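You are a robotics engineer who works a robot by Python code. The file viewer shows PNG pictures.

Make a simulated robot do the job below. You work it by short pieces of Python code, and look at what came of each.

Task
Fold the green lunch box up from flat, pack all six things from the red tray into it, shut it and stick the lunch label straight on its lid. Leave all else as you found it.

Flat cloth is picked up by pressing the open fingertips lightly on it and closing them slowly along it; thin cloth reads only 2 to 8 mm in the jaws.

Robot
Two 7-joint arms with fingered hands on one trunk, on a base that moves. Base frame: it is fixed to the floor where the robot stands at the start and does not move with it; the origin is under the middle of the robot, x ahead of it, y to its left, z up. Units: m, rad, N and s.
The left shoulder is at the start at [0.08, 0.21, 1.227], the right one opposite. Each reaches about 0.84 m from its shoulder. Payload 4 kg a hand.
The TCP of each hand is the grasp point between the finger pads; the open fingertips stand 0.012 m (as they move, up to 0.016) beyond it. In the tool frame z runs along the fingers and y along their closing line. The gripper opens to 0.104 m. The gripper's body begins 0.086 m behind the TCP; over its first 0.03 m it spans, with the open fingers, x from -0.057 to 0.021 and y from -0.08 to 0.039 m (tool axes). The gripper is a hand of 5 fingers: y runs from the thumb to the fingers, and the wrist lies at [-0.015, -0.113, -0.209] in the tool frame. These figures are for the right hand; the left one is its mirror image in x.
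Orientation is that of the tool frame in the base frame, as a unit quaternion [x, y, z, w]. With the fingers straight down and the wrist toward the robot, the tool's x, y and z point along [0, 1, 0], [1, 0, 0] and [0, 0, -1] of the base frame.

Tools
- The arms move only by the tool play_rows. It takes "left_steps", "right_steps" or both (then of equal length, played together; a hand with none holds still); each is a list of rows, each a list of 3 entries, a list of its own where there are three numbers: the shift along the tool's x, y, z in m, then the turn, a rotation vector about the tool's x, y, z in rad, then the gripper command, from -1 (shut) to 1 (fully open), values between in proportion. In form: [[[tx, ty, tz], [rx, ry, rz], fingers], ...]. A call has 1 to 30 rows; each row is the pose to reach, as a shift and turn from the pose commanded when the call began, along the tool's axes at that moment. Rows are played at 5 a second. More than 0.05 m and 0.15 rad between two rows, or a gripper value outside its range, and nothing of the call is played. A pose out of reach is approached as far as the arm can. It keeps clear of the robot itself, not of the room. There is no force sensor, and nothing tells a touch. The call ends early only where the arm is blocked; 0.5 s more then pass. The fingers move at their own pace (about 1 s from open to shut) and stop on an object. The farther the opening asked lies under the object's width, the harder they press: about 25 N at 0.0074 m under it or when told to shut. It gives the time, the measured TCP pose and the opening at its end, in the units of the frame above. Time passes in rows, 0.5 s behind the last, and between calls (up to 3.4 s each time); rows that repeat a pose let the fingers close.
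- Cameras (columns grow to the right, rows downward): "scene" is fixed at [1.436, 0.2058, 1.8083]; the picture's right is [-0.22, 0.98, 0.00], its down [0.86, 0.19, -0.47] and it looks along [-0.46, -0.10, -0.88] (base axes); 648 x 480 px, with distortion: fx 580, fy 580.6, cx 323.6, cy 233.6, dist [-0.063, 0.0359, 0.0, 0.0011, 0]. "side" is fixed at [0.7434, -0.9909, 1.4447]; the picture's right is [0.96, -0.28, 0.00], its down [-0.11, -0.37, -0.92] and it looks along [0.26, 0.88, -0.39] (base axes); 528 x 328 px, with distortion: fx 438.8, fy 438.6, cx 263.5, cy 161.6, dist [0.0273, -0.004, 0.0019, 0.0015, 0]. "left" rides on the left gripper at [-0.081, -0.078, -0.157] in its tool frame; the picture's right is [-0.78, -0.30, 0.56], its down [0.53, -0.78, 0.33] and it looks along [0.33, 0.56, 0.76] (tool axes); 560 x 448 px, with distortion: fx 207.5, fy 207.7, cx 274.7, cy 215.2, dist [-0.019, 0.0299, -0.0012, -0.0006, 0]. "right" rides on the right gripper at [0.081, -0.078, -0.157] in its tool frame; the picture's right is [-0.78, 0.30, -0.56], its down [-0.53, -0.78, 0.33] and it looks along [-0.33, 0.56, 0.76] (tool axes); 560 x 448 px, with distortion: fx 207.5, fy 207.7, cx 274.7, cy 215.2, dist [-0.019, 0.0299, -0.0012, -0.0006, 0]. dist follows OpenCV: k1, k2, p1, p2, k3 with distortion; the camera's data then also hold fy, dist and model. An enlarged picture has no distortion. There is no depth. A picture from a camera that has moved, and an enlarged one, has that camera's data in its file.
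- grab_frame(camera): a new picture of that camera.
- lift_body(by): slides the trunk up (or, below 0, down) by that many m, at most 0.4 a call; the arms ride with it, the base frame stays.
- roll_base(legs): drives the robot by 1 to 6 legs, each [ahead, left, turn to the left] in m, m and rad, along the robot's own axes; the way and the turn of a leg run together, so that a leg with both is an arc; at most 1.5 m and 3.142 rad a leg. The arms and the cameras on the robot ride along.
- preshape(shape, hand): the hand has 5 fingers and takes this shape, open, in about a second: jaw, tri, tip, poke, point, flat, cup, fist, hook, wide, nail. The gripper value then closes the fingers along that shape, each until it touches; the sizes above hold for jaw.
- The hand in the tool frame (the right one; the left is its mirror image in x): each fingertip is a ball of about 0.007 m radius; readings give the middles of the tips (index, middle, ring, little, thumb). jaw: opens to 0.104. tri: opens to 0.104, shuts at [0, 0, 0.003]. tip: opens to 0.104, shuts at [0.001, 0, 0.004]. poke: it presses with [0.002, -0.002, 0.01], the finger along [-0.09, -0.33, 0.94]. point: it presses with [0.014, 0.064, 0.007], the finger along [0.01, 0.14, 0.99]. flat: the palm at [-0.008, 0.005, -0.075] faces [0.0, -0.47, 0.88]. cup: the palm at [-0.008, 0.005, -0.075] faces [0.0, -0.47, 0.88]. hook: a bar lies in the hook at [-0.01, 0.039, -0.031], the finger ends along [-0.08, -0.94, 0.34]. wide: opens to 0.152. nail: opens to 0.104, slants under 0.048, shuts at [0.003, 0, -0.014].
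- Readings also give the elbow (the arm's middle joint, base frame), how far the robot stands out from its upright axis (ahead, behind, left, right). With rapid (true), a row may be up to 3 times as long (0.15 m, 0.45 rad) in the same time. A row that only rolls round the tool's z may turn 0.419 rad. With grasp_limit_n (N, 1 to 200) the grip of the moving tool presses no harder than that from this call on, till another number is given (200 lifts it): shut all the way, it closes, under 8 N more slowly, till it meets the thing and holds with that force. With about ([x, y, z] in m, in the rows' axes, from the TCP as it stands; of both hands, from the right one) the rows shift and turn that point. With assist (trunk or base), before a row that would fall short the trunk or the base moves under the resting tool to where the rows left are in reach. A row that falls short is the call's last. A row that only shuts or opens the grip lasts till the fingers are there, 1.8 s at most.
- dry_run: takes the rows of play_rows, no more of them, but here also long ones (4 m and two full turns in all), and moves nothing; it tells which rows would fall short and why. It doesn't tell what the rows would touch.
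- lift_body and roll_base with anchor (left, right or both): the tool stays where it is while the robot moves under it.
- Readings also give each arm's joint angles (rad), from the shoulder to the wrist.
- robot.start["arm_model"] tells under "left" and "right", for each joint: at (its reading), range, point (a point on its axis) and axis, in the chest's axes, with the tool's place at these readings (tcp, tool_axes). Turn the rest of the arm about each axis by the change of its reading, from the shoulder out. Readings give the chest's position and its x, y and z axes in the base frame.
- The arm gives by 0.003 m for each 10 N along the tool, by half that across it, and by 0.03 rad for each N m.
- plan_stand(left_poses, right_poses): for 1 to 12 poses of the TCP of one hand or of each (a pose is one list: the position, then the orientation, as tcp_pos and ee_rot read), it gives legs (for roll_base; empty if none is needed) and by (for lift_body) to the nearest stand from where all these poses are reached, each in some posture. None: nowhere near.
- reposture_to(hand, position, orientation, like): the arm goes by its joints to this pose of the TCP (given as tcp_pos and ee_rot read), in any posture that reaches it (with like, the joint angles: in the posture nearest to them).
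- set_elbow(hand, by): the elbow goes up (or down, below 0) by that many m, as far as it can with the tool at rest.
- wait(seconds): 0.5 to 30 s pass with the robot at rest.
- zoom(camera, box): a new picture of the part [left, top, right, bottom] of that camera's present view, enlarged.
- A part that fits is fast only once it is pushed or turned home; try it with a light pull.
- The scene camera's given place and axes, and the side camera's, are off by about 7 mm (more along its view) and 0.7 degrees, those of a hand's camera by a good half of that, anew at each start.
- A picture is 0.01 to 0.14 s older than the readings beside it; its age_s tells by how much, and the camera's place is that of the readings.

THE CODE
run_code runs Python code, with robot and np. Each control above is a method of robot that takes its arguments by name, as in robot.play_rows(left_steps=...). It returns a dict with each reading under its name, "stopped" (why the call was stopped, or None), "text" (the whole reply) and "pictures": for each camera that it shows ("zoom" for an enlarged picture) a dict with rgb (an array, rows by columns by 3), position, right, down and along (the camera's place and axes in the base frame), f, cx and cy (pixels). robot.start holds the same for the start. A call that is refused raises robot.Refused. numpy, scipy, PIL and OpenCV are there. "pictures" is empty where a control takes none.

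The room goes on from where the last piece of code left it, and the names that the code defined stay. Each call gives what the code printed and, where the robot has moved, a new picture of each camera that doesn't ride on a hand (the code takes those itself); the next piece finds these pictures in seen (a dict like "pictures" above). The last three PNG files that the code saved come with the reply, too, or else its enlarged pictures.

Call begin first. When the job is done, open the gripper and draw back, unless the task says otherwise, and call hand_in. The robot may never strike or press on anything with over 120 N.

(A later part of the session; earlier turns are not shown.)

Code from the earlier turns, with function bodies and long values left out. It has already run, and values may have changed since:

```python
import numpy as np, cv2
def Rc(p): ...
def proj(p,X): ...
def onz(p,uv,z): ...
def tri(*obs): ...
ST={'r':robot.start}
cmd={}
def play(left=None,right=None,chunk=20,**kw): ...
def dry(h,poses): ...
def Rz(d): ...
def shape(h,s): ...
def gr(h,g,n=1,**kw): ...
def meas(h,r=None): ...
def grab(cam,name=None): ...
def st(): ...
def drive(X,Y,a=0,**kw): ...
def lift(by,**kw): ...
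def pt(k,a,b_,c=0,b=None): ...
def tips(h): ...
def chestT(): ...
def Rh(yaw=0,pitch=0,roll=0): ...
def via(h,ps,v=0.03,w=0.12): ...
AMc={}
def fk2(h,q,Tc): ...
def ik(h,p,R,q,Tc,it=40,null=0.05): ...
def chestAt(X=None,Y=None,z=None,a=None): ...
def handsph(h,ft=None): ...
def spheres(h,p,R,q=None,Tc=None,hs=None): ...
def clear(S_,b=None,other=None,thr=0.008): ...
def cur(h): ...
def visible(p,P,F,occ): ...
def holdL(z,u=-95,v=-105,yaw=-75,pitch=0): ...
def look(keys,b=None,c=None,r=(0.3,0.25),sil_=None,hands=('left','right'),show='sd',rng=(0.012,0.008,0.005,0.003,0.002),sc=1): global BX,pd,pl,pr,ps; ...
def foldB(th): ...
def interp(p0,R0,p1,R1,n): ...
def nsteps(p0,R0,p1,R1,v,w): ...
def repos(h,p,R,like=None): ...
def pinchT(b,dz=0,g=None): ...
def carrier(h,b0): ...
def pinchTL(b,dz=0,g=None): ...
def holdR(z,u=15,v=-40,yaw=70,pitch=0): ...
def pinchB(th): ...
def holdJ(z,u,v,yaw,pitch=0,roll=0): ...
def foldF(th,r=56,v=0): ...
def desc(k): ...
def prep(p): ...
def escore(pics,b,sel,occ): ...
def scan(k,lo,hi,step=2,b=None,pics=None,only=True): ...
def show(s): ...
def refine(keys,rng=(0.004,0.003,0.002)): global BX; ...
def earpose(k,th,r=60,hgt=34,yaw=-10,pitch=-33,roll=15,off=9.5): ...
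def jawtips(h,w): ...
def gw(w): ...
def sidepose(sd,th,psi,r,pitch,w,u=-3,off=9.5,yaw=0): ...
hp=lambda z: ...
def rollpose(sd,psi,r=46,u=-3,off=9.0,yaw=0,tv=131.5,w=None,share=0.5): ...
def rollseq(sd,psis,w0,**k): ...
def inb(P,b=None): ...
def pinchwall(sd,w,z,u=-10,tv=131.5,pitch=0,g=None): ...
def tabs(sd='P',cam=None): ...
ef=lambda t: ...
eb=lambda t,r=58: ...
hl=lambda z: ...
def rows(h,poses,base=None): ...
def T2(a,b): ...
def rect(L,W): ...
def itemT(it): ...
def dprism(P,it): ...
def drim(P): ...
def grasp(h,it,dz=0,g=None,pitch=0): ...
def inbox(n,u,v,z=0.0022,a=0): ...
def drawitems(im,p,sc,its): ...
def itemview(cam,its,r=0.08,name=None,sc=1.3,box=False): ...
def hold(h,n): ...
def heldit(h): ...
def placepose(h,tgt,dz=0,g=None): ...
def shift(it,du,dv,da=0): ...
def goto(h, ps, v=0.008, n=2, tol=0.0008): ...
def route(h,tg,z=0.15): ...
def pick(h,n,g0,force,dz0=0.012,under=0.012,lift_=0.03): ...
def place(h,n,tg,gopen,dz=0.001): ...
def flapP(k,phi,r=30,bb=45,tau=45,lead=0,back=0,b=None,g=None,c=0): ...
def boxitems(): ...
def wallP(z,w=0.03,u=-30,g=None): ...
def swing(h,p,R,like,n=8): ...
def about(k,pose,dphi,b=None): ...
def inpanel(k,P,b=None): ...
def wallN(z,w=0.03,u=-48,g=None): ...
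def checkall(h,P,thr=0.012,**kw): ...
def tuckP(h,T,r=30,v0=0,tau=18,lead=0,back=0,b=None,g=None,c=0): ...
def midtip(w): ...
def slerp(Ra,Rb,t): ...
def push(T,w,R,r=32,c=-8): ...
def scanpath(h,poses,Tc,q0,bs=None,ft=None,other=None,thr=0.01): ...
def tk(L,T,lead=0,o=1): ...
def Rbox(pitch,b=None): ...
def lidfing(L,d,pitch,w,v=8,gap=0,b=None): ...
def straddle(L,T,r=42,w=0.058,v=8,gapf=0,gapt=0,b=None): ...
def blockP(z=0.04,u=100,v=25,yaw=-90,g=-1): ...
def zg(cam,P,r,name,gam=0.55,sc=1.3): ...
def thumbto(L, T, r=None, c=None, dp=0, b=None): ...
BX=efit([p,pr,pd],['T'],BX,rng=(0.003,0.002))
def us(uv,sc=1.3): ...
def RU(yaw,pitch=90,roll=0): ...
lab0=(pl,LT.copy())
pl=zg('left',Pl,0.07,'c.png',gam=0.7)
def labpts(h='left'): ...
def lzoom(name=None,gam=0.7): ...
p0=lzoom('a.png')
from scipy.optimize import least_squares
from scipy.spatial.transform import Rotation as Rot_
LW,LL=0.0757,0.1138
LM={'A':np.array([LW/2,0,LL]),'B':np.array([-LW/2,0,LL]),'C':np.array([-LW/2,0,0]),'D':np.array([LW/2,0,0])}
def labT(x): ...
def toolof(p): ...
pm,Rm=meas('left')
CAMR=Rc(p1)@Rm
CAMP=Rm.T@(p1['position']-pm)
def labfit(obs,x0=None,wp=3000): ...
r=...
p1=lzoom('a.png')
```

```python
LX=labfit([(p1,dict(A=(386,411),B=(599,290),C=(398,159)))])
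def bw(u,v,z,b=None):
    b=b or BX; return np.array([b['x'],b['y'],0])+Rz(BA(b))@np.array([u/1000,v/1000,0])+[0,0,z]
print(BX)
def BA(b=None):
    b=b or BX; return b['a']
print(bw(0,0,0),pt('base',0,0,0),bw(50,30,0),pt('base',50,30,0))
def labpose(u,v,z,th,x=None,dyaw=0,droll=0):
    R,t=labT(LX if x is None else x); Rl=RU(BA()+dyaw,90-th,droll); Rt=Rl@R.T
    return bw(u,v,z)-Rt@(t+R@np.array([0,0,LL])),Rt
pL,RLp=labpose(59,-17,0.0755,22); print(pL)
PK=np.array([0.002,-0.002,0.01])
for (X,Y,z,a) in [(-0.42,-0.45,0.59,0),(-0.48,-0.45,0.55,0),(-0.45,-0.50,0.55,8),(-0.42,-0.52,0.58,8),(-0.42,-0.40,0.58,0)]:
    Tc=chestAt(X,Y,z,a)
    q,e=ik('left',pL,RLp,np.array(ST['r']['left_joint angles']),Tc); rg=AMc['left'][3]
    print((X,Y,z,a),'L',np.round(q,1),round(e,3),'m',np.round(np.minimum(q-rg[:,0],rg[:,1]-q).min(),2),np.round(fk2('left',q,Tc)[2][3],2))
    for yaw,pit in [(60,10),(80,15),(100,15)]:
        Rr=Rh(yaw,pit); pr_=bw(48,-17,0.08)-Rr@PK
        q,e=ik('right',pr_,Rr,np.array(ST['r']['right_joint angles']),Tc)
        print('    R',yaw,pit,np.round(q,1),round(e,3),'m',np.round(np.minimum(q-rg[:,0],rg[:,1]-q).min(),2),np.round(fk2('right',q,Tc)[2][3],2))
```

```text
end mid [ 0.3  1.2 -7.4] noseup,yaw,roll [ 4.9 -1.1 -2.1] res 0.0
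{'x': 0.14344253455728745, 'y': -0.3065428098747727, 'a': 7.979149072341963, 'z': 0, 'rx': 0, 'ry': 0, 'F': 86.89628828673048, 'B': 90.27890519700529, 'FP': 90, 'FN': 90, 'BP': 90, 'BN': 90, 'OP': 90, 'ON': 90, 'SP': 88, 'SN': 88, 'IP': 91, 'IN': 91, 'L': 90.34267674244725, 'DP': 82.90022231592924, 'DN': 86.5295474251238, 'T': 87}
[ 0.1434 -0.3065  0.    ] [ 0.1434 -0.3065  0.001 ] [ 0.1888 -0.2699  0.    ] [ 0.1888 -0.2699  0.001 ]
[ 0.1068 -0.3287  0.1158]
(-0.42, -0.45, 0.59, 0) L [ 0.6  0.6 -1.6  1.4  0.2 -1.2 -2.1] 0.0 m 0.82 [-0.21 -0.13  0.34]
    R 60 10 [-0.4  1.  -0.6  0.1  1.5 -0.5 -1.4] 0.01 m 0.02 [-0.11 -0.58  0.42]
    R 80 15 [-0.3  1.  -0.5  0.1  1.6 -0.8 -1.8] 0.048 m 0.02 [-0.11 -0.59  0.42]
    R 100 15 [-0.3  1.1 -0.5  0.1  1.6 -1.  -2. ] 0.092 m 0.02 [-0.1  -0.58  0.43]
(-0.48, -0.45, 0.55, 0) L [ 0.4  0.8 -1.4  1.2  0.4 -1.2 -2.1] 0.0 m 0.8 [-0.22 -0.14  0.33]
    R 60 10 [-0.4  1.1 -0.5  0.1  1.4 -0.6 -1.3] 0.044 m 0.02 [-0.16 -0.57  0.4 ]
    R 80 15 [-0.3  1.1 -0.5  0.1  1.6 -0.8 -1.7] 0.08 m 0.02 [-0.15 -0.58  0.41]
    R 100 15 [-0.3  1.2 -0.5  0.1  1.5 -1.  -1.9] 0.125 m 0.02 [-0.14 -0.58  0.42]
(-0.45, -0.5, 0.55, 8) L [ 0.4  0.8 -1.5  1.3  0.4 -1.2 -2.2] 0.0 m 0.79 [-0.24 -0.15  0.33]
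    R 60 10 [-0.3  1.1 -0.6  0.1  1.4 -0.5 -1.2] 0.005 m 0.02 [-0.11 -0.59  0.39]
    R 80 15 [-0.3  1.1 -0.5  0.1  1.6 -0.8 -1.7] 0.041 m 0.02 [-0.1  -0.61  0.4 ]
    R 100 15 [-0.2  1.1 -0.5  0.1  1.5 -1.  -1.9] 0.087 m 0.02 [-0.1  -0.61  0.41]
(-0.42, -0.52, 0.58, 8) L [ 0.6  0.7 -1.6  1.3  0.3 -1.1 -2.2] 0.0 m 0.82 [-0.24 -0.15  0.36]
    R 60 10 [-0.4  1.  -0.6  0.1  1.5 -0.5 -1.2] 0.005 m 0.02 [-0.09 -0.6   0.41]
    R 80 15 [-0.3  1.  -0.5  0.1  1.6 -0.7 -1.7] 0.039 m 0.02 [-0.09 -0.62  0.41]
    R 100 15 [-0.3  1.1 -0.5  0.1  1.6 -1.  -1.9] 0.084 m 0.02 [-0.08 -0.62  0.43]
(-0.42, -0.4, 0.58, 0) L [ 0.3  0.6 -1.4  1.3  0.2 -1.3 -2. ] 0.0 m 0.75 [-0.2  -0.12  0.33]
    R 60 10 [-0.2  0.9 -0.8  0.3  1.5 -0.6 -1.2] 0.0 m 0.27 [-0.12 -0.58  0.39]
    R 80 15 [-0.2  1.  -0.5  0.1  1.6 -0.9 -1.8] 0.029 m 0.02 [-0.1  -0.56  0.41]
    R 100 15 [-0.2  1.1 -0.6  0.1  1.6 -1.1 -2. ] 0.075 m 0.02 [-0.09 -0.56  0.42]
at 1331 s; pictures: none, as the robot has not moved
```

```python
shape('right','poke'); print(ST['r']['right_fingertips'])
hl=handsph('left'); hr=handsph('right')
for (X,Y,z,a) in [(-0.33,-0.45,0.58,0),(-0.33,-0.48,0.58,8),(-0.35,-0.45,0.54,8),(-0.33,-0.52,0.56,12)]:
    Tc=chestAt(X,Y,z,a)
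    ql,e=ik('left',pL,RLp,np.array(ST['r']['left_joint angles']),Tc); rg=AMc['left'][3]
    SL=spheres('left',pL,RLp,ql,Tc,hl)
    print((X,Y,z,a),'L',np.round(ql,1),round(e,3),'m',np.round(np.minimum(ql-rg[:,0],rg[:,1]-ql).min(),2),np.round(fk2('left',ql,Tc)[2][3],2),clear(SL,thr=0.012))
    q2,e=ik('left',pL+Rz(8)@np.array([-0.05,0,0.0]),RLp,ql,Tc); print('   back',np.round(q2,1),round(e,3))
    for yaw,pit in [(40,0),(60,10),(80,10),(80,25)]:
        Rr=Rh(yaw,pit); pr_=bw(48,-17,0.08)-Rr@PK
        q,e=ik('right',pr_,Rr,np.array(ST['r']['right_joint angles']),Tc)
        S=spheres('right',pr_,Rr,q,Tc,hr); dmin=(np.linalg.norm(S[1][:,None]-SL[1],axis=-1)-SL[2]-S[2][:,None]).min()
        print('    R',yaw,pit,np.round(q,1),round(e,3),'m',np.round(np.minimum(q-rg[:,0],rg[:,1]-q).min(),2),'dmin %.3f'%dmin,clear(S,other=SL))
```

```text
[[0.0026, 0.0048, 0.0035], [-0.0087, -0.0033, -0.0418], [-0.0249, -0.0069, -0.0522], [-0.0377, -0.0087, -0.0553], [0.012, -0.0002, -0.0364]]
(-0.33, -0.45, 0.58, 0) L [ 0.9  0.5 -2.   1.7  0.  -1.3 -1.9] 0.0 m 0.61 [-0.18 -0.1   0.32] {}
   back [ 1.1  0.5 -2.2  1.8 -0.  -1.4 -1.8] 0.0
    R 40 0 [-0.2  0.7 -1.   0.8  0.4 -0.7  0.3] 0.0 m 0.79 dmin 0.012 {'index-L': 4, 'cam-other': 12}
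    R 60 10 [-0.   0.7 -1.1  0.8  1.  -0.5 -0.5] 0.0 m 0.79 dmin -0.017 {'index-L': 5, 'cam-other': -17}
    R 80 10 [-0.2  0.8 -0.9  0.5  1.5 -0.8 -1.3] 0.0 m 0.51 dmin 0.025 {'index-L': 5}
    R 80 25 [-0.1  0.7 -0.8  0.5  1.8 -0.8 -1.7] 0.0 m 0.45 dmin 0.043 {'index-L': 6}
(-0.33, -0.48, 0.58, 8) L [ 0.8  0.5 -1.9  1.6  0.1 -1.3 -2. ] 0.0 m 0.71 [-0.2  -0.12  0.33] {}
   back [ 1.   0.5 -2.1  1.7  0.  -1.3 -1.9] 0.0
    R 40 0 [-0.1  0.7 -1.   0.9  0.3 -0.8  0.4] 0.0 m 0.87 dmin 0.012 {'index-L': 4, 'cam-other': 12}
    R 60 10 [ 0.1  0.6 -1.   0.9  0.8 -0.5 -0.4] 0.0 m 0.88 dmin -0.017 {'index-L': 5, 'cam-other': -17}
    R 80 10 [-0.   0.7 -0.9  0.7  1.4 -0.7 -1.1] 0.0 m 0.65 dmin 0.025 {'index-L': 5}
    R 80 25 [ 0.   0.6 -0.8  0.6  1.8 -0.7 -1.6] 0.0 m 0.61 dmin 0.043 {'index-L': 6}
(-0.35, -0.45, 0.54, 8) L [ 0.6  0.5 -1.6  1.6  0.1 -1.4 -2.1] 0.0 m 0.61 [-0.2  -0.12  0.28] {}
   back [ 0.7  0.4 -1.8  1.8  0.  -1.5 -2. ] 0.0
    R 40 0 [ 0.   0.7 -0.9  1.   0.4 -0.9  0.2] 0.0 m 1.01 dmin 0.012 {'index-L': 4, 'cam-other': 12}
    R 60 10 [ 0.2  0.6 -0.9  1.   0.8 -0.7 -0.5] 0.0 m 1.01 dmin -0.017 {'index-L': 5, 'cam-other': -17}
    R 80 10 [ 0.1  0.8 -0.9  0.8  1.3 -0.9 -1.1] 0.0 m 0.78 dmin 0.025 {'index-L': 5}
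    R 80 25 [ 0.2  0.7 -0.8  0.8  1.6 -0.8 -1.5] 0.0 m 0.75 dmin 0.043 {'index-L': 6}
(-0.33, -0.52, 0.56, 12) L [ 0.8  0.6 -1.9  1.7  0.2 -1.2 -2.1] 0.0 m 0.71 [-0.22 -0.13  0.32] {}
   back [ 1.   0.6 -2.1  1.8  0.1 -1.3 -2. ] 0.0
    R 40 0 [-0.1  0.7 -0.9  0.9  0.3 -0.8  0.5] 0.0 m 0.88 dmin 0.012 {'index-L': 4, 'cam-other': 12}
    R 60 10 [ 0.1  0.7 -1.   1.   0.7 -0.6 -0.2] 0.0 m 0.92 dmin -0.017 {'index-L': 5, 'cam-other': -17}
    R 80 10 [-0.   0.8 -0.9  0.7  1.3 -0.7 -1. ] 0.0 m 0.71 dmin 0.025 {'index-L': 5}
    R 80 25 [ 0.1  0.6 -0.8  0.7  1.7 -0.7 -1.5] 0.0 m 0.7 dmin 0.043 {'index-L': 6}
at 1335 s; pictures: scene, side
```

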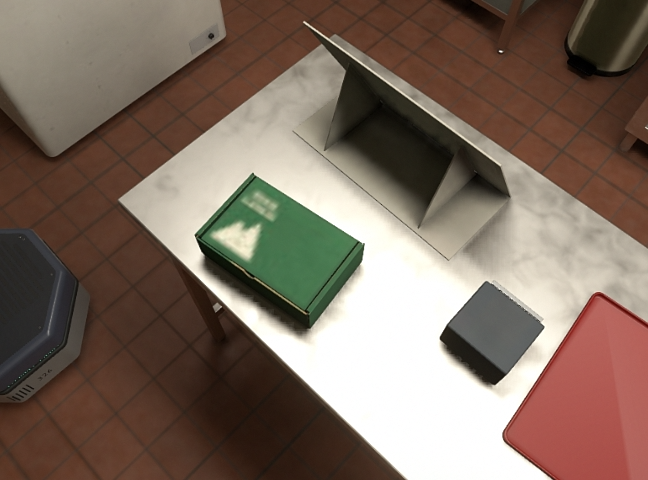

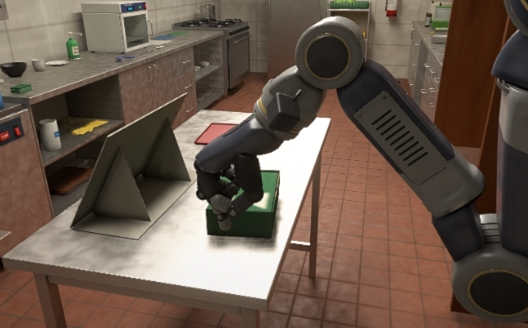

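```python
r=drive(-0.40,-0.48,0); print(r['stopped'])
r=drive(-0.335,-0.48,8); print(r['stopped']); st()
pL,RLp=labpose(59,-17,0.0755+0.03,22)
P=[(pL+[0.0,0,0.07],RLp),(pL,RLp)]
checkall('left',P,thr=0.02,other=cur('right'))
```

```text
base [-0.3837 -0.4786  0.0263] [0.494, 0.27, 0.477, 0.3]
None
base [-0.3387 -0.4791  8.1623] [0.495, 0.27, 0.476, 0.301]
None
t 1342.5 base [-0.3387 -0.4791  8.1623] chest z 0.59
left [ 0.1151 -0.2667  0.2891] err [0. 0. 0.] rot 0.0 open 0.0001 q [ 1.13  0.72 -2.1   2.05 -0.26 -1.27 -1.87] elb [-0.25 -0.06  0.37]
right [ 0.093  -0.6401  0.3102] err [0. 0. 0.] rot 0.0 open 0.0 q [ 0.72  0.14 -0.64  2.26  0.12 -1.72 -0.  ] elb [-0.21 -0.7   0.29]
left rows 9 ikerr 0.000 margin 0.50 q [ 0.7  0.7 -1.9  1.7  0.2 -1.3 -2. ] {}
at 1342 s; pictures: scene, side
```

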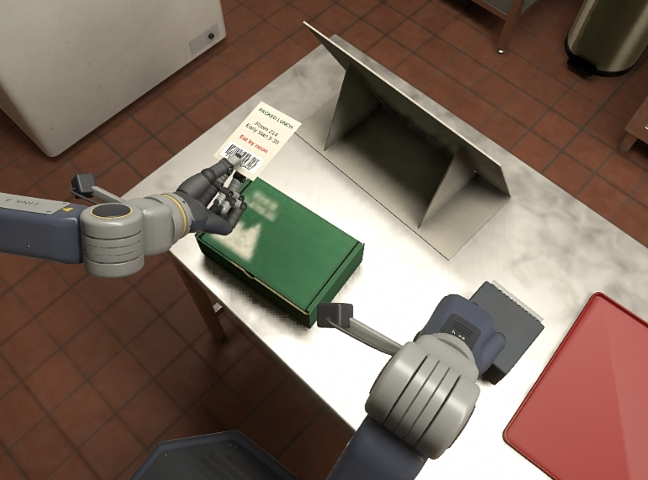

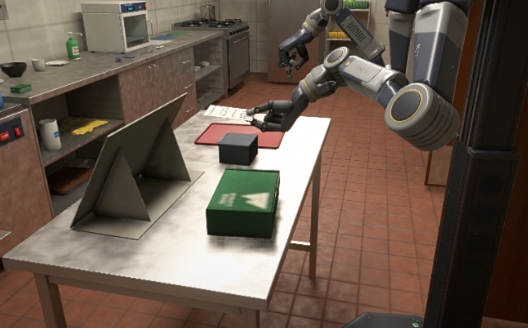

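```python
pL,RLp=labpose(59,-17,0.0755+0.015,22)
play(left=via('left',[(pL+[0.0,0,0.08],RLp),(pL,RLp)],v=0.02)); st()
Pl=bw(5,-10,0.09)
ps=zg('scene',Pl,0.135,'a.png',gam=0.7)
pd=zg('side',Pl,0.11,'b.png',gam=0.7)
pl=zg('left',meas('left')[0]+meas('left')[1]@np.array([0,0,0.04]),0.10,'c.png',gam=0.7)
```

```text
t 1345.4 base [-0.3386 -0.479   8.1623] chest z 0.591
left [ 0.1073 -0.3268  0.1321] err [0.4 1.9 1.3] rot 0.007 open 0.0001 q [ 0.78  0.54 -1.82  1.62  0.11 -1.27 -2.08] elb [-0.21 -0.13  0.34]
right [ 0.0918 -0.6406  0.3101] err [-1.2 -0.5 -0.1] rot 0.003 open 0.0 q [ 0.73  0.14 -0.63  2.26  0.12 -1.72 -0.01] elb [-0.21 -0.7   0.3 ]
at 1345 s; pictures: scene, side, a.png, b.png, c.png
```

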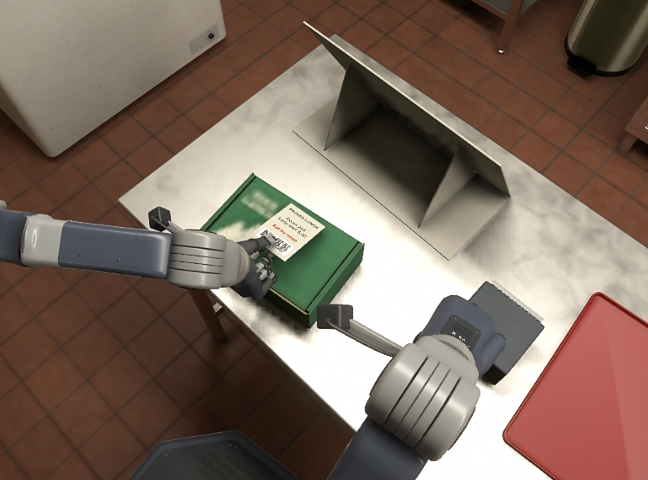

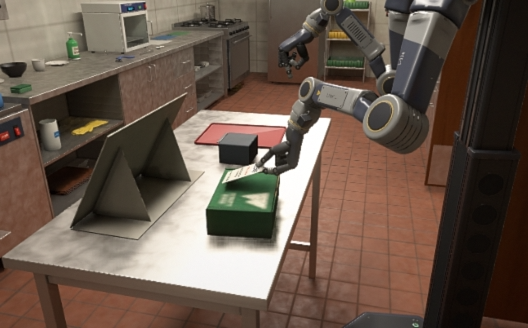

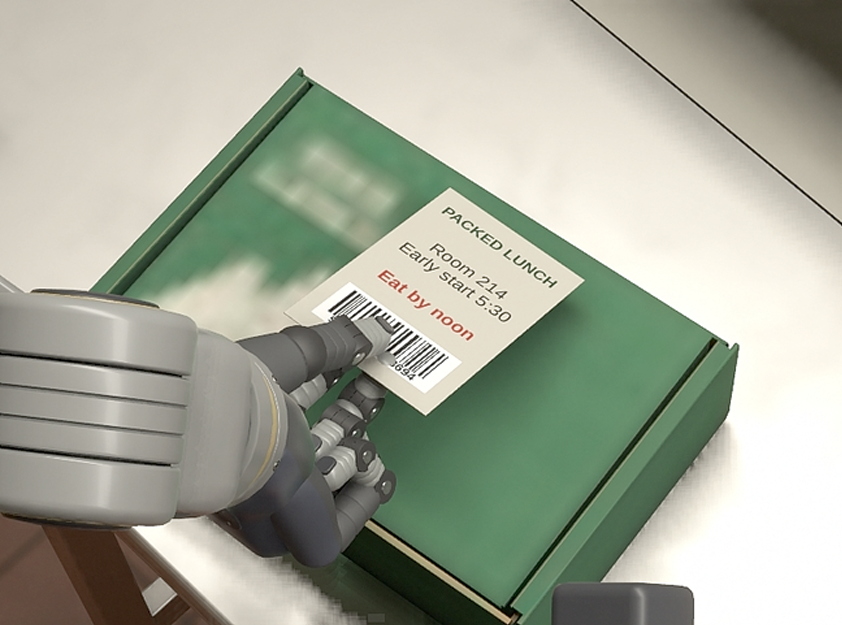

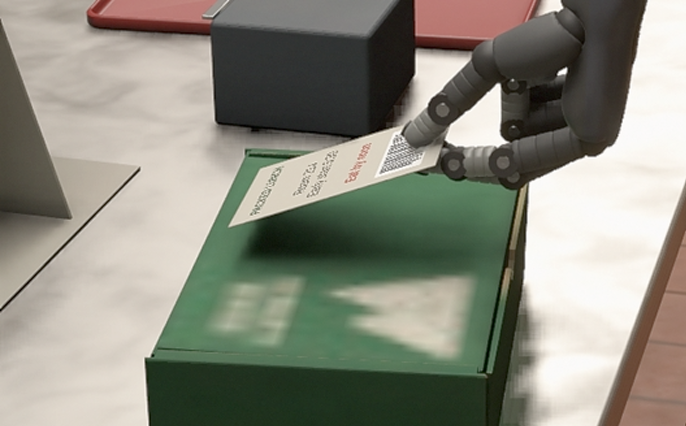

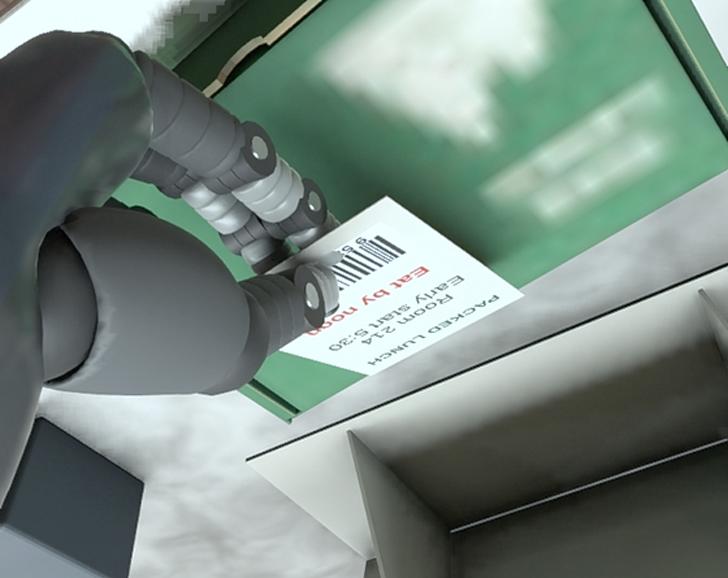

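```python
def inbw(P): return (Rz(-BA())@(np.array(P)-[BX['x'],BX['y'],0]))*1000
o={'B':[(ps,us((450,186))),(pd,us((229,227)))],'A':[(ps,us((584,280))),(pd,us((262,168)))],'C':[(ps,us((284,313))),(pd,us((436,165)))]}
for k,v in o.items():
    X,res=tri(*v); print(k,np.round(inbw(X),1),res)
for uv in [(313,84),(716,340),(512,607),(368,518)]: print(uv,np.round(inbw(onz(ps,us(uv),0.0745)),1))
LXa=labfit([(pl,dict(A=(372,375),B=(524,295),C=(388,196)))])
LXb=labfit([(ps,dict(fixed=1,A=(584,280),B=(450,186),C=(284,313),D=(425,415))),(pd,dict(fixed=1,A=(262,168),B=(229,227),C=(436,165)))],wp=0)
def labc(x):
    R,t=labT(x); pm,Rm=meas('left'); return {k:np.round(inbw(pm+Rm@(t+R@LM[k])),1) for k in 'ABCD'}
print(labc(LXa)); print(labc(LXb))
```

```text
B [61.  19.  94.5] [0.0005, 0.0005]
A [ 58.1 -57.1  93.6] [0.0003, 0.0003]
C [-45.6  21.  134.5] [0.0002, 0.0002]
(313, 84) [ 77.1 112.8  74.5]
(716, 340) [  76.7 -115.6   74.5]
(512, 607) [ -75.8 -117.4   74.5]
(368, 518) [-79.7 -44.4  74.5]
end mid [-0.1  1.4 -6.7] noseup,yaw,roll [ 6.   0.1 -1. ] res 0.3
end mid [ 1.8  1.8 -8.1] noseup,yaw,roll [ 6.1  0.  -0.9] res 1.5
{'A': array([ 60. , -55.4,  92.9]), 'B': array([62.4, 20.2, 94.1]), 'C': array([-44. ,  23. , 134.4]), 'D': array([-46.4, -52.7, 133.3])}
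{'A': array([ 58.5, -57.1,  93.3]), 'B': array([60.8, 18.6, 94.5]), 'C': array([-45.6,  21.2, 134.7]), 'D': array([-47.9, -54.4, 133.5])}
at 1345 s; pictures: none, as the robot has not moved
```

```python
LX=LXb
Tc=chestT(); hl=handsph('left')
for th in (12,14,16,18,21):
    p_,R_=labpose(57,-17,0.075,th); ql,e=ik('left',p_,R_,np.array(ST['r']['left_joint angles']),Tc)
    print(th,np.round(inbw(p_),1),clear(spheres('left',p_,R_,ql,Tc,hl),thr=0.02))
TH=17
pL,RLp=labpose(57,-17,0.075,TH); ql,e=ik('left',pL,RLp,np.array(ST['r']['left_joint angles']),Tc); SL=spheres('left',pL,RLp,ql,Tc,hl)
PK=np.array(ST['r']['right_fingertips'][0]); print(PK)
Rr=Rh(88,18)
PR=[(bw(47,-170,0.24)-Rr@PK,Rr),(bw(47,-90,0.16)-Rr@PK,Rr),(bw(47,-17,0.11)-Rr@PK,Rr),(bw(47,-17,0.088)-Rr@PK,Rr)]
checkall('right',PR,thr=0.02,other=SL); print(dry('right',PR[:2])[:600])
```

```text
12 [-46.  -15.2  97.9] {'index-F': 4, 'middle-F': -6, 'ring-F': 9, 'index-L': 4, 'middle-L': -4, 'ring-L': 13, 'index-T': 5, 'middle-T': -4, 'ring-T': 13}
14 [-45.2 -15.2 101.5] {'index-F': 9, 'middle-F': -2, 'ring-F': 14, 'index-L': 8, 'middle-L': 1, 'ring-L': 17, 'index-T': 10, 'middle-T': 1, 'ring-T': 17}
16 [-44.2 -15.2 105. ] {'index-F': 13, 'middle-F': 3, 'ring-F': 19, 'index-L': 13, 'middle-L': 5, 'index-T': 14, 'middle-T': 5}
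18 [-43.1 -15.2 108.6] {'index-F': 18, 'middle-F': 8, 'index-L': 17, 'middle-L': 9, 'index-T': 19, 'middle-T': 10}
21 [-41.2 -15.2 113.7] {'middle-F': 15, 'middle-L': 16, 'middle-T': 17}
[0.0034 0.0015 0.0028]
right rows 25 ikerr 0.000 margin 0.35 q [-0.1  0.8 -0.6  0.4  1.6 -0.9 -1.7] {'index-L': 6}
every row is in reach
right fingertips at the last pose, as now bent (base frame): [[0.987, 0.128, 1.011], [0.988, 0.152, 1.057], [0.978, 0.165, 1.063], [0.969, 0.174, 1.07], [0.999, 0.141, 1.051]]
at 1345 s; pictures: scene, side
```

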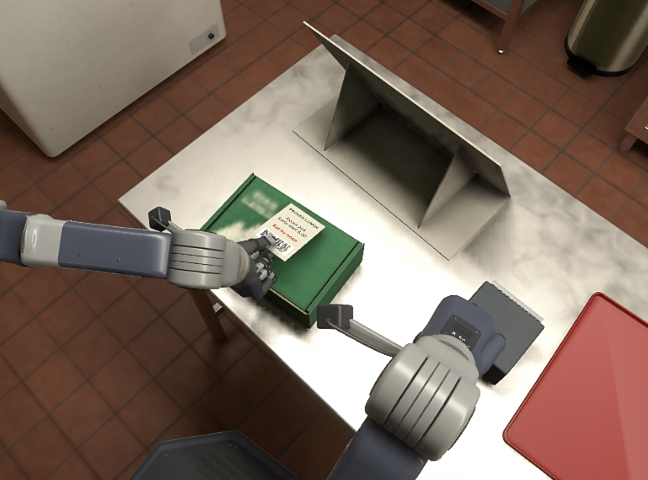

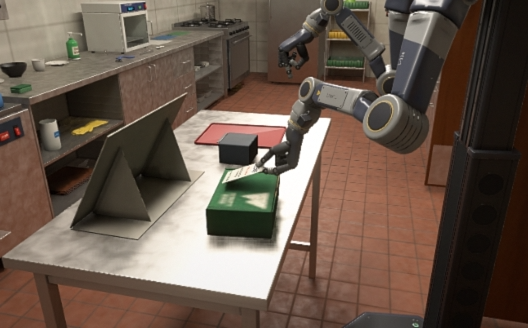

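```python
TH=19
pL,RLp=labpose(57,-17,0.0785,TH)
play(left=via('left',[(pL+[0,0,0.05],RLp)],v=0.02)); lift(-0.03)
print(goto('left',(pL,RLp),v=0.01,n=2)); st()
Pl=bw(5,-10,0.09)
ps=zg('scene',Pl,0.135,'a.png',gam=0.7)
pd=zg('side',Pl,0.09,'b.png',gam=0.7)
pl=zg('left',meas('left')[0]+meas('left')[1]@np.array([0,0,0.04]),0.10,'c.png',gam=0.7)
R,t=labT(LX); pm,Rm=meas('left'); W4=np.array([pm+Rm@(t+R@LM[k]) for k in 'ABCD'])
for p in (ps,pd,pl): print(np.round(proj(p,W4)*1.3).tolist())
```

```text
[ 0.0001 -0.0004 -0.0007]
t 1348.8 base [-0.3386 -0.479   8.1623] chest z 0.562
left [ 0.1036 -0.3279  0.1131] err [-0.8  0.7 -0.9] rot 0.008 open 0.0001 q [ 0.79  0.53 -1.83  1.66  0.07 -1.3  -2.04] elb [-0.21 -0.12  0.3 ]
right [ 0.0917 -0.64    0.2805] err [ 0.3 -0.1 -0.3] rot 0.0 open 0.0 q [ 0.73  0.14 -0.63  2.26  0.12 -1.72 -0.01] elb [-0.21 -0.7   0.26]
[[578.0, 298.0], [443.0, 211.0], [282.0, 344.0], [425.0, 441.0]]
[[246.0, 193.0], [212.0, 269.0], [470.0, 197.0], [489.0, 124.0]]
[[371.0, 375.0], [524.0, 294.0], [385.0, 193.0], [185.0, 322.0]]
at 1349 s; pictures: scene, side, a.png, b.png, c.png
```

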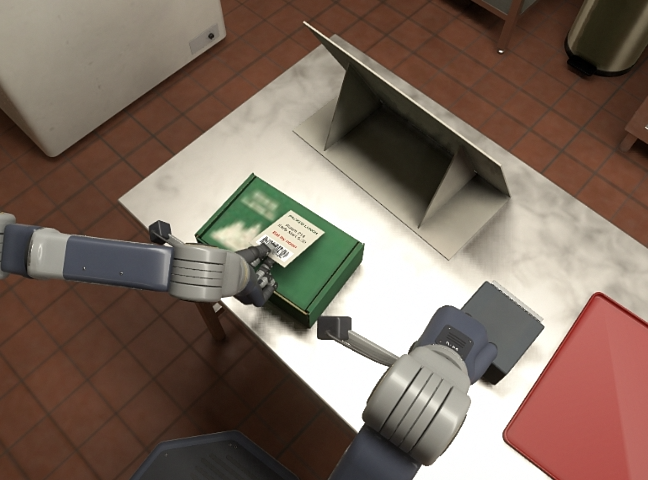

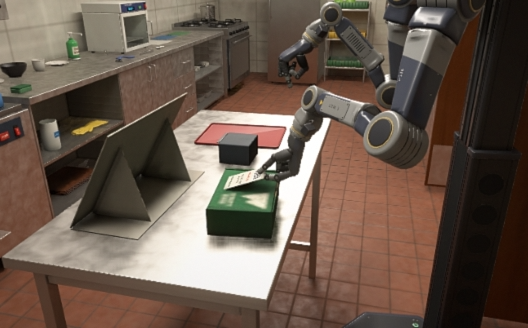

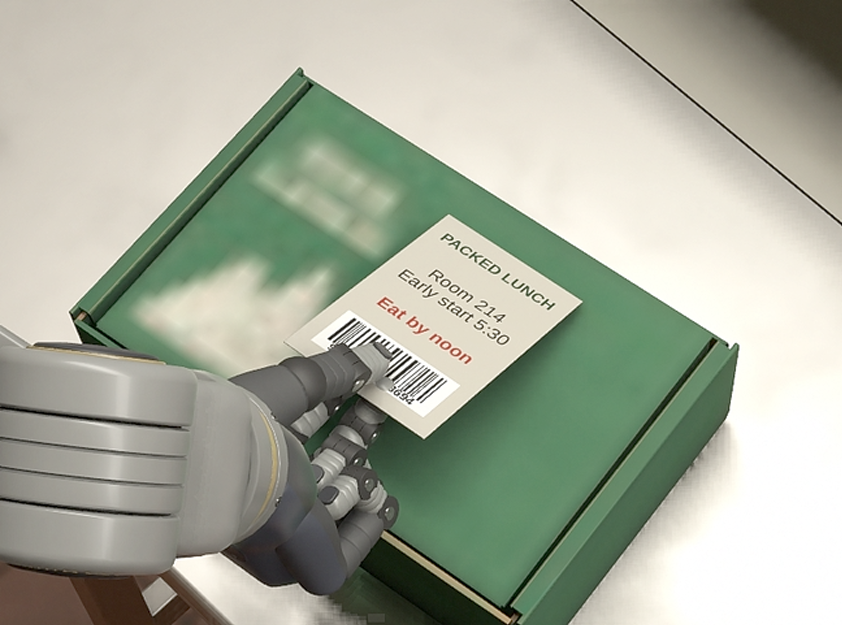

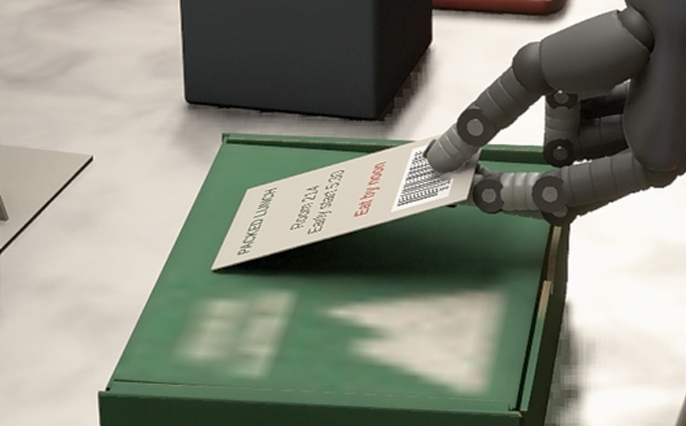

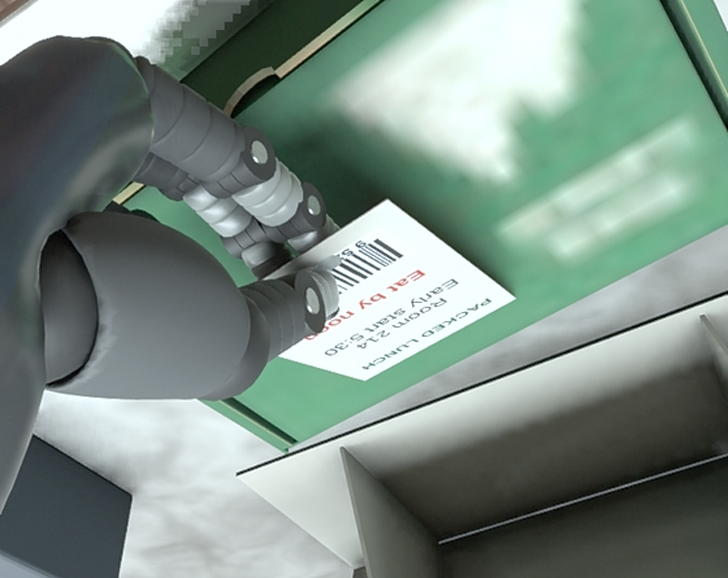

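```python
LXa=labfit([(pl,dict(A=(365,380),B=(515,298),C=(388,199)))])
LX=labfit([(ps,dict(fixed=1,A=(582,301),B=(448,214),C=(284,342),D=(424,438))),(pd,dict(fixed=1,A=(247,189),B=(212,269),C=(472,195)))],wp=0)
print(labc(LX))
pL,RLp=labpose(57,-17,0.0775,TH)
PK=np.array(ST['r']['right_fingertips'][0]); Rr=Rh(85,20)
PR=[(bw(47,-170,0.24)-Rr@PK,Rr),(bw(47,-90,0.16)-Rr@PK,Rr),(bw(47,-20,0.105)-Rr@PK,Rr)]
checkall('right',PR,thr=0.02,other=cur('left'))
play(right=via('right',PR,v=0.03),left=via('left',[(pL,RLp)],v=0.005)); st()
ps=zg('scene',Pl,0.135,'a.png',gam=0.7)
pd=zg('side',Pl,0.09,'b.png',gam=0.7)
pr=zg('right',bw(20,-17,0.085),0.09,'c.png',gam=0.7)
```

```text
end mid [-0.2  1.2 -6.5] noseup,yaw,roll [ 5.7  1.6 -2.1] res 0.1
end mid [ 2.1  0.2 -8.7] noseup,yaw,roll [ 5.3  1.  -2.3] res 3.5
{'A': array([ 56.1, -57.4,  78.4]), 'B': array([56.8, 18.3, 76.6]), 'C': array([-50. ,  20.2, 115.7]), 'D': array([-50.7, -55.5, 117.5])}
right rows 23 ikerr 0.000 margin 0.35 q [ 0.   0.7 -0.7  0.7  1.5 -0.9 -1.4] {}
t 1353.1 base [-0.3386 -0.479   8.1623] chest z 0.559
left [ 0.1033 -0.3265  0.1111] err [ 0.1  0.6 -0.1] rot 0.004 open 0.0001 q [ 0.78  0.52 -1.85  1.65  0.03 -1.31 -2.01] elb [-0.21 -0.13  0.3 ]
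right [ 0.1973 -0.3236  0.1072] err [ 1.4 -1.1  0.1] rot 0.008 open 0.0 q [ 0.01  0.67 -0.61  0.76  1.38 -0.92 -1.4 ] elb [-0.05 -0.67  0.31]
at 1353 s; pictures: scene, side, a.png, b.png, c.png
```

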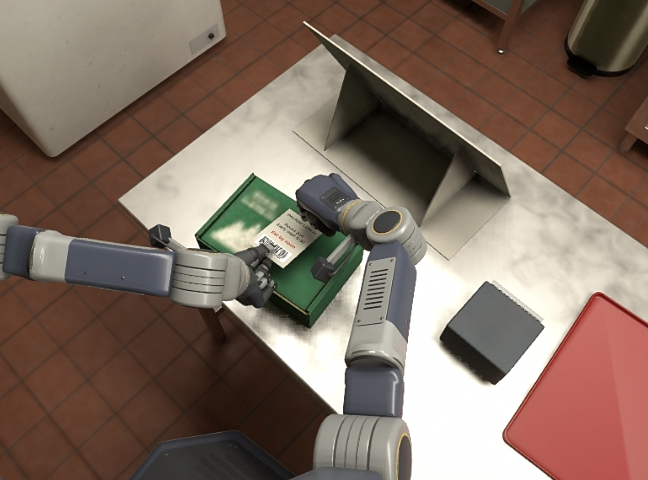

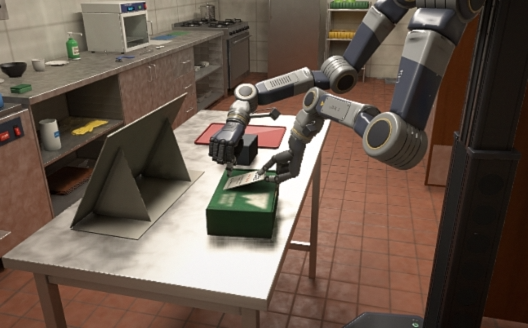

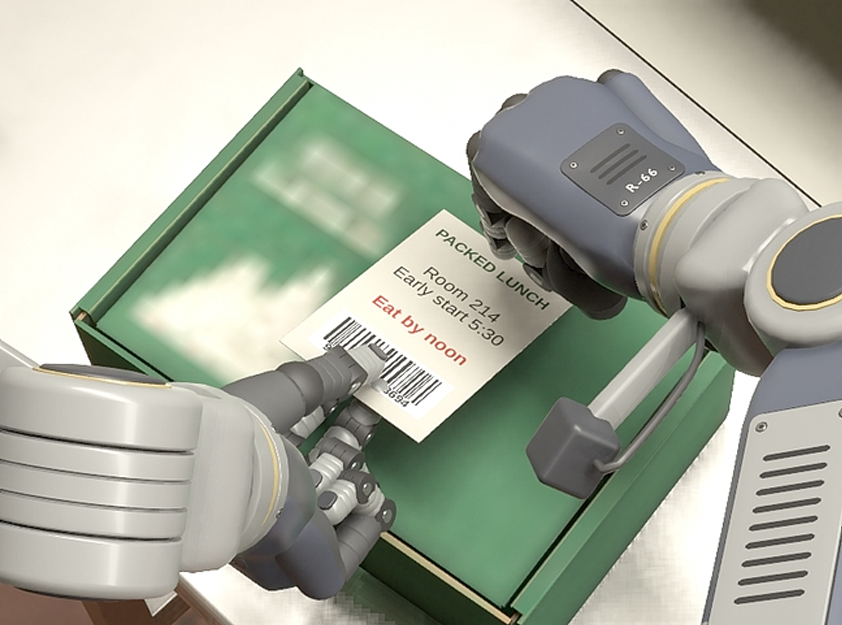

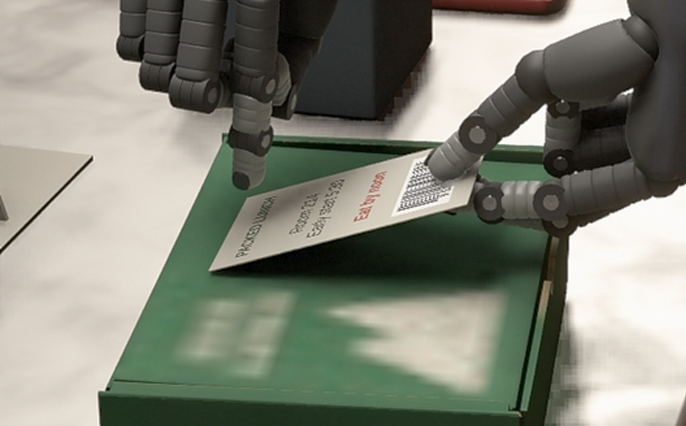

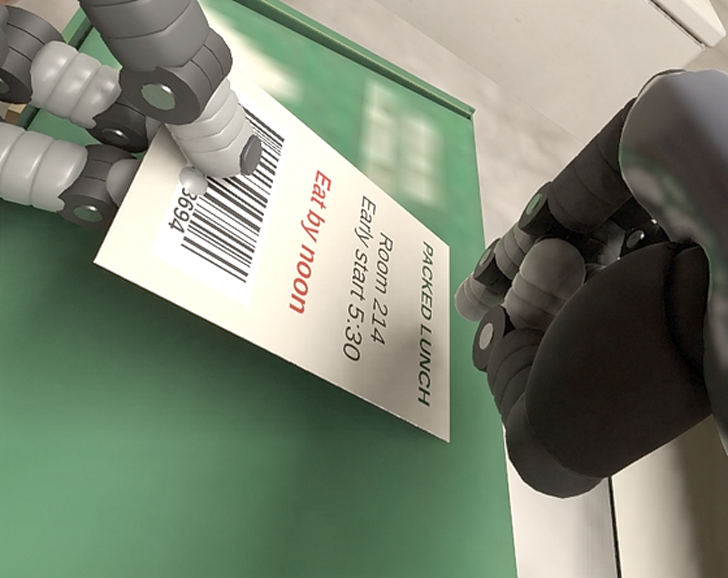

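```python
o={'B':[(ps,us((443,209))),(pd,us((209,270))),(pr,us((449,246)))],'A':[(pd,us((247,197))),(pr,us((450,441)))],'D':[(ps,us((418,442))),(pr,us((94,262)))],'C':[(ps,us((279,340))),(pd,us((469,202)))]}
for k,v in o.items():
    X,res=tri(*v); print(k,np.round(inbw(X),1),res)
for uv in [(472,120),(516,578),(450,441),(449,246)]: print(uv,np.round(inbw(onz(pr,us(uv),0.0745)),1))
print('rtip',np.round(inbw(tips('right')[0]),1), ST['r']['right_fingertips'][0], 'tri',np.round(inbw(tri((pd,us((245,177))),(pr,us((473,300))))[0]),1))
```

```text
B [58.1 21.3 77.6] [0.0004, 0.0002, 0.0005]
A [ 56.5 -54.6  75.8] [0.0004, 0.0004]
D [-51.6 -52.  111.5] [0.0, 0.0]
C [-50.1  23.1 114.4] [0.0004, 0.0004]
(472, 120) [ 79.5 115.3  74.5]
(516, 578) [ 79.4 -89.8  74.5]
(450, 441) [ 57.9 -53.9  74.5]
(449, 246) [61.  24.8 74.5]
rtip [ 48.2 -21.3 105.1] [0.0034, 0.0015, 0.0028] tri [ 49.7 -20.1 101.1]
at 1353 s; pictures: none, as the robot has not moved
```

```python
LX=labfit([(ps,dict(fixed=1,B=(443,209),C=(279,340),D=(418,442))),(pd,dict(fixed=1,A=(247,197),B=(209,270),C=(469,202))),(pr,dict(fixed=1,A=(450,441),B=(449,246),D=(94,262)))],wp=0)
print(labc(LX))
pL,RLp=labpose(57,-17,0.0742,TH)
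eR=meas('right')[0]-cmd['right'][0]
play(right=via('right',[(bw(47,-17,0.091)-Rr@PK-eR,Rr)],v=0.005),left=via('left',[(pL,RLp)],v=0.002)); st()
print('rtip',np.round(inbw(tips('right')[0]),1))
ps=zg('scene',Pl,0.135,'a.png',gam=0.7)
pd=zg('side',Pl,0.09,'b.png',gam=0.7)
pr=zg('right',bw(20,-17,0.085),0.09,'c.png',gam=0.7)
```

```text
end mid [ 0.5  1.4 -8.4] noseup,yaw,roll [ 5.9  1.7 -0.8] res 1.8
{'A': array([ 56.2, -54.5,  76.1]), 'B': array([58. , 21.2, 77.7]), 'C': array([-49.8,  23. , 114. ]), 'D': array([-51.6, -52.7, 112.5])}
t 1354.8 base [-0.3386 -0.479   8.1623] chest z 0.559
left [ 0.1043 -0.3268  0.1081] err [ 0.7  1.6 -0.9] rot 0.004 open 0.0001 q [ 0.78  0.51 -1.83  1.64  0.04 -1.31 -2.  ] elb [-0.21 -0.13  0.3 ]
right [ 0.1941 -0.3194  0.0941] err [ 0.  -1.   1.1] rot 0.006 open 0.0 q [-0.02  0.67 -0.59  0.71  1.41 -0.89 -1.45] elb [-0.06 -0.66  0.31]
rtip [ 45.7 -16.7  92. ]
at 1355 s; pictures: scene, side, a.png, b.png, c.png
```

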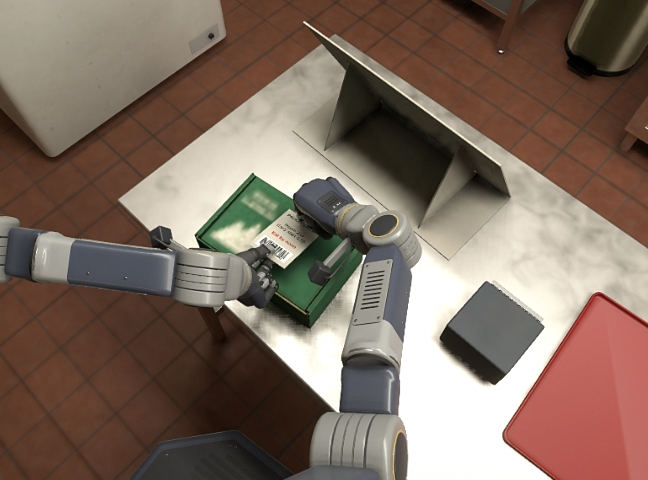

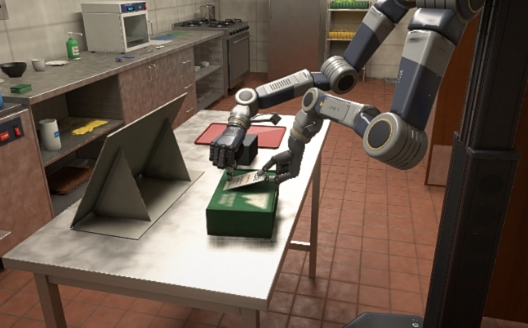

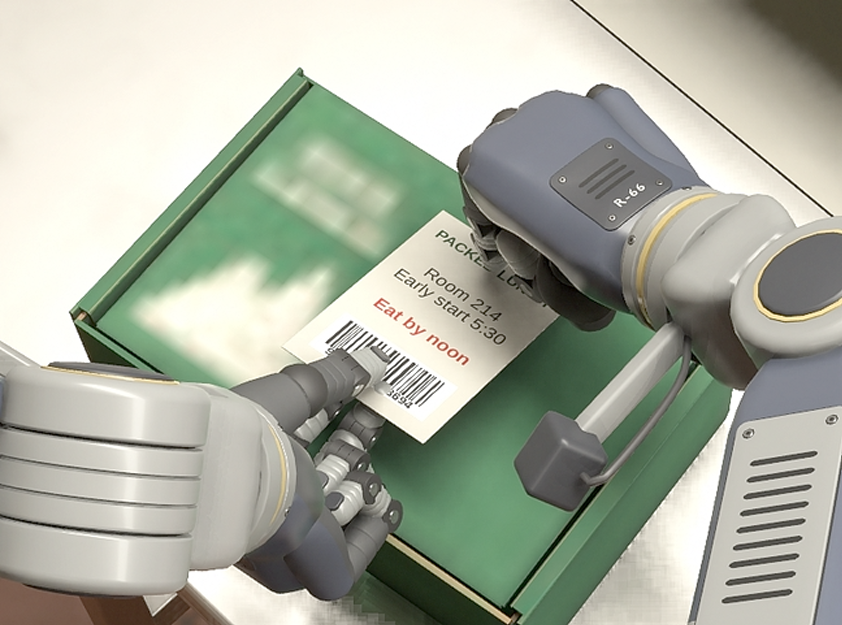

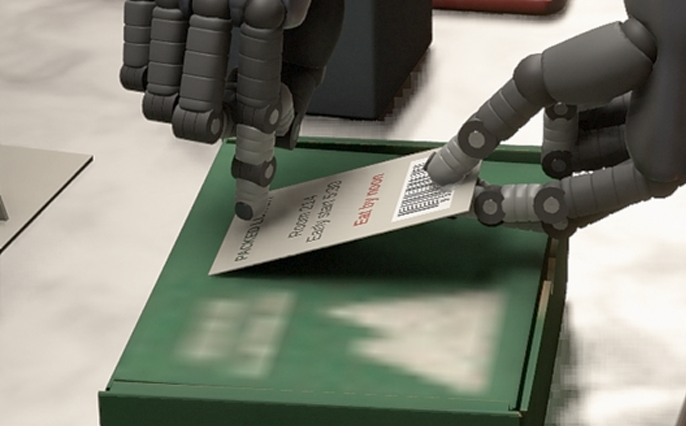

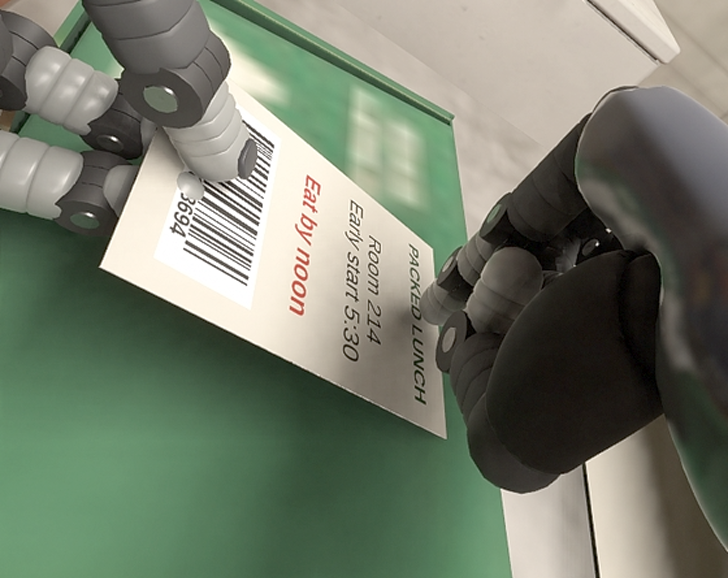

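```python
o={'B':[(ps,us((443,210))),(pd,us((208,274))),(pr,us((433,249)))],'D':[(ps,us((422,443))),(pr,us((100,266)))],'C':[(ps,us((282,346))),(pd,us((469,208)))]}
for k,v in o.items():
    X,res=tri(*v); print(k,np.round(inbw(X),1),res)
for uv in [(453,125),(510,578),(446,438),(433,249)]: print(uv,np.round(inbw(onz(pr,us(uv),0.0748)),1))
```

```text
B [57.7 22.  75.6] [0.0007, 0.0006, 0.0012]
D [-51.7 -54.3 112.6] [0.0004, 0.0004]
C [-50.2  21.7 111. ] [0.0002, 0.0002]
(453, 125) [ 76.8 114.9  74.8]
(510, 578) [ 76.2 -89.3  74.8]
(446, 438) [ 56.6 -52.7  74.8]
(433, 249) [57.1 23.1 74.8]
at 1355 s; pictures: none, as the robot has not moved
```

```python
e=goto('right',(bw(47,-16,0.0868)-Rr@PK,Rr),v=0.002,n=1); print(e,np.round(inbw(tips('right')[0]),1),ST['r']['right_fingertips'][0])
pr0=zg('right',bw(20,-17,0.085),0.09,'a.png',gam=0.7)
print(gr('left',gw(0.007),3)); st()
pd=zg('side',Pl,0.09,'b.png',gam=0.7)
pr=zg('right',bw(20,-17,0.085),0.09,'c.png',gam=0.7)
```

```text
[ 0.0004 -0.0009 -0.0011] [ 48.  -18.4  85.1] [0.0023, 0.0001, 0.0029]
(0.0061, [[-0.0093, 0.0101, 0.0047], [0.0083, 0.0106, 0.0041], [0.0247, -0.0067, -0.0561], [0.0362, -0.0082, -0.0621], [0.0004, -0.0108, 0.0034]])
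t 1357.8 base [-0.3386 -0.479   8.1623] chest z 0.559
left [ 0.1044 -0.3268  0.1081] err [ 0.8  1.7 -0.9] rot 0.004 open 0.0061 q [ 0.78  0.51 -1.83  1.64  0.04 -1.31 -2.  ] elb [-0.21 -0.13  0.3 ]
right [ 0.1957 -0.3195  0.0877] err [ 0.4 -2.5 -0.6] rot 0.006 open 0.0 q [-0.04  0.68 -0.58  0.67  1.43 -0.88 -1.48] elb [-0.05 -0.65  0.32]
at 1358 s; pictures: scene, side, a.png, b.png, c.png
```

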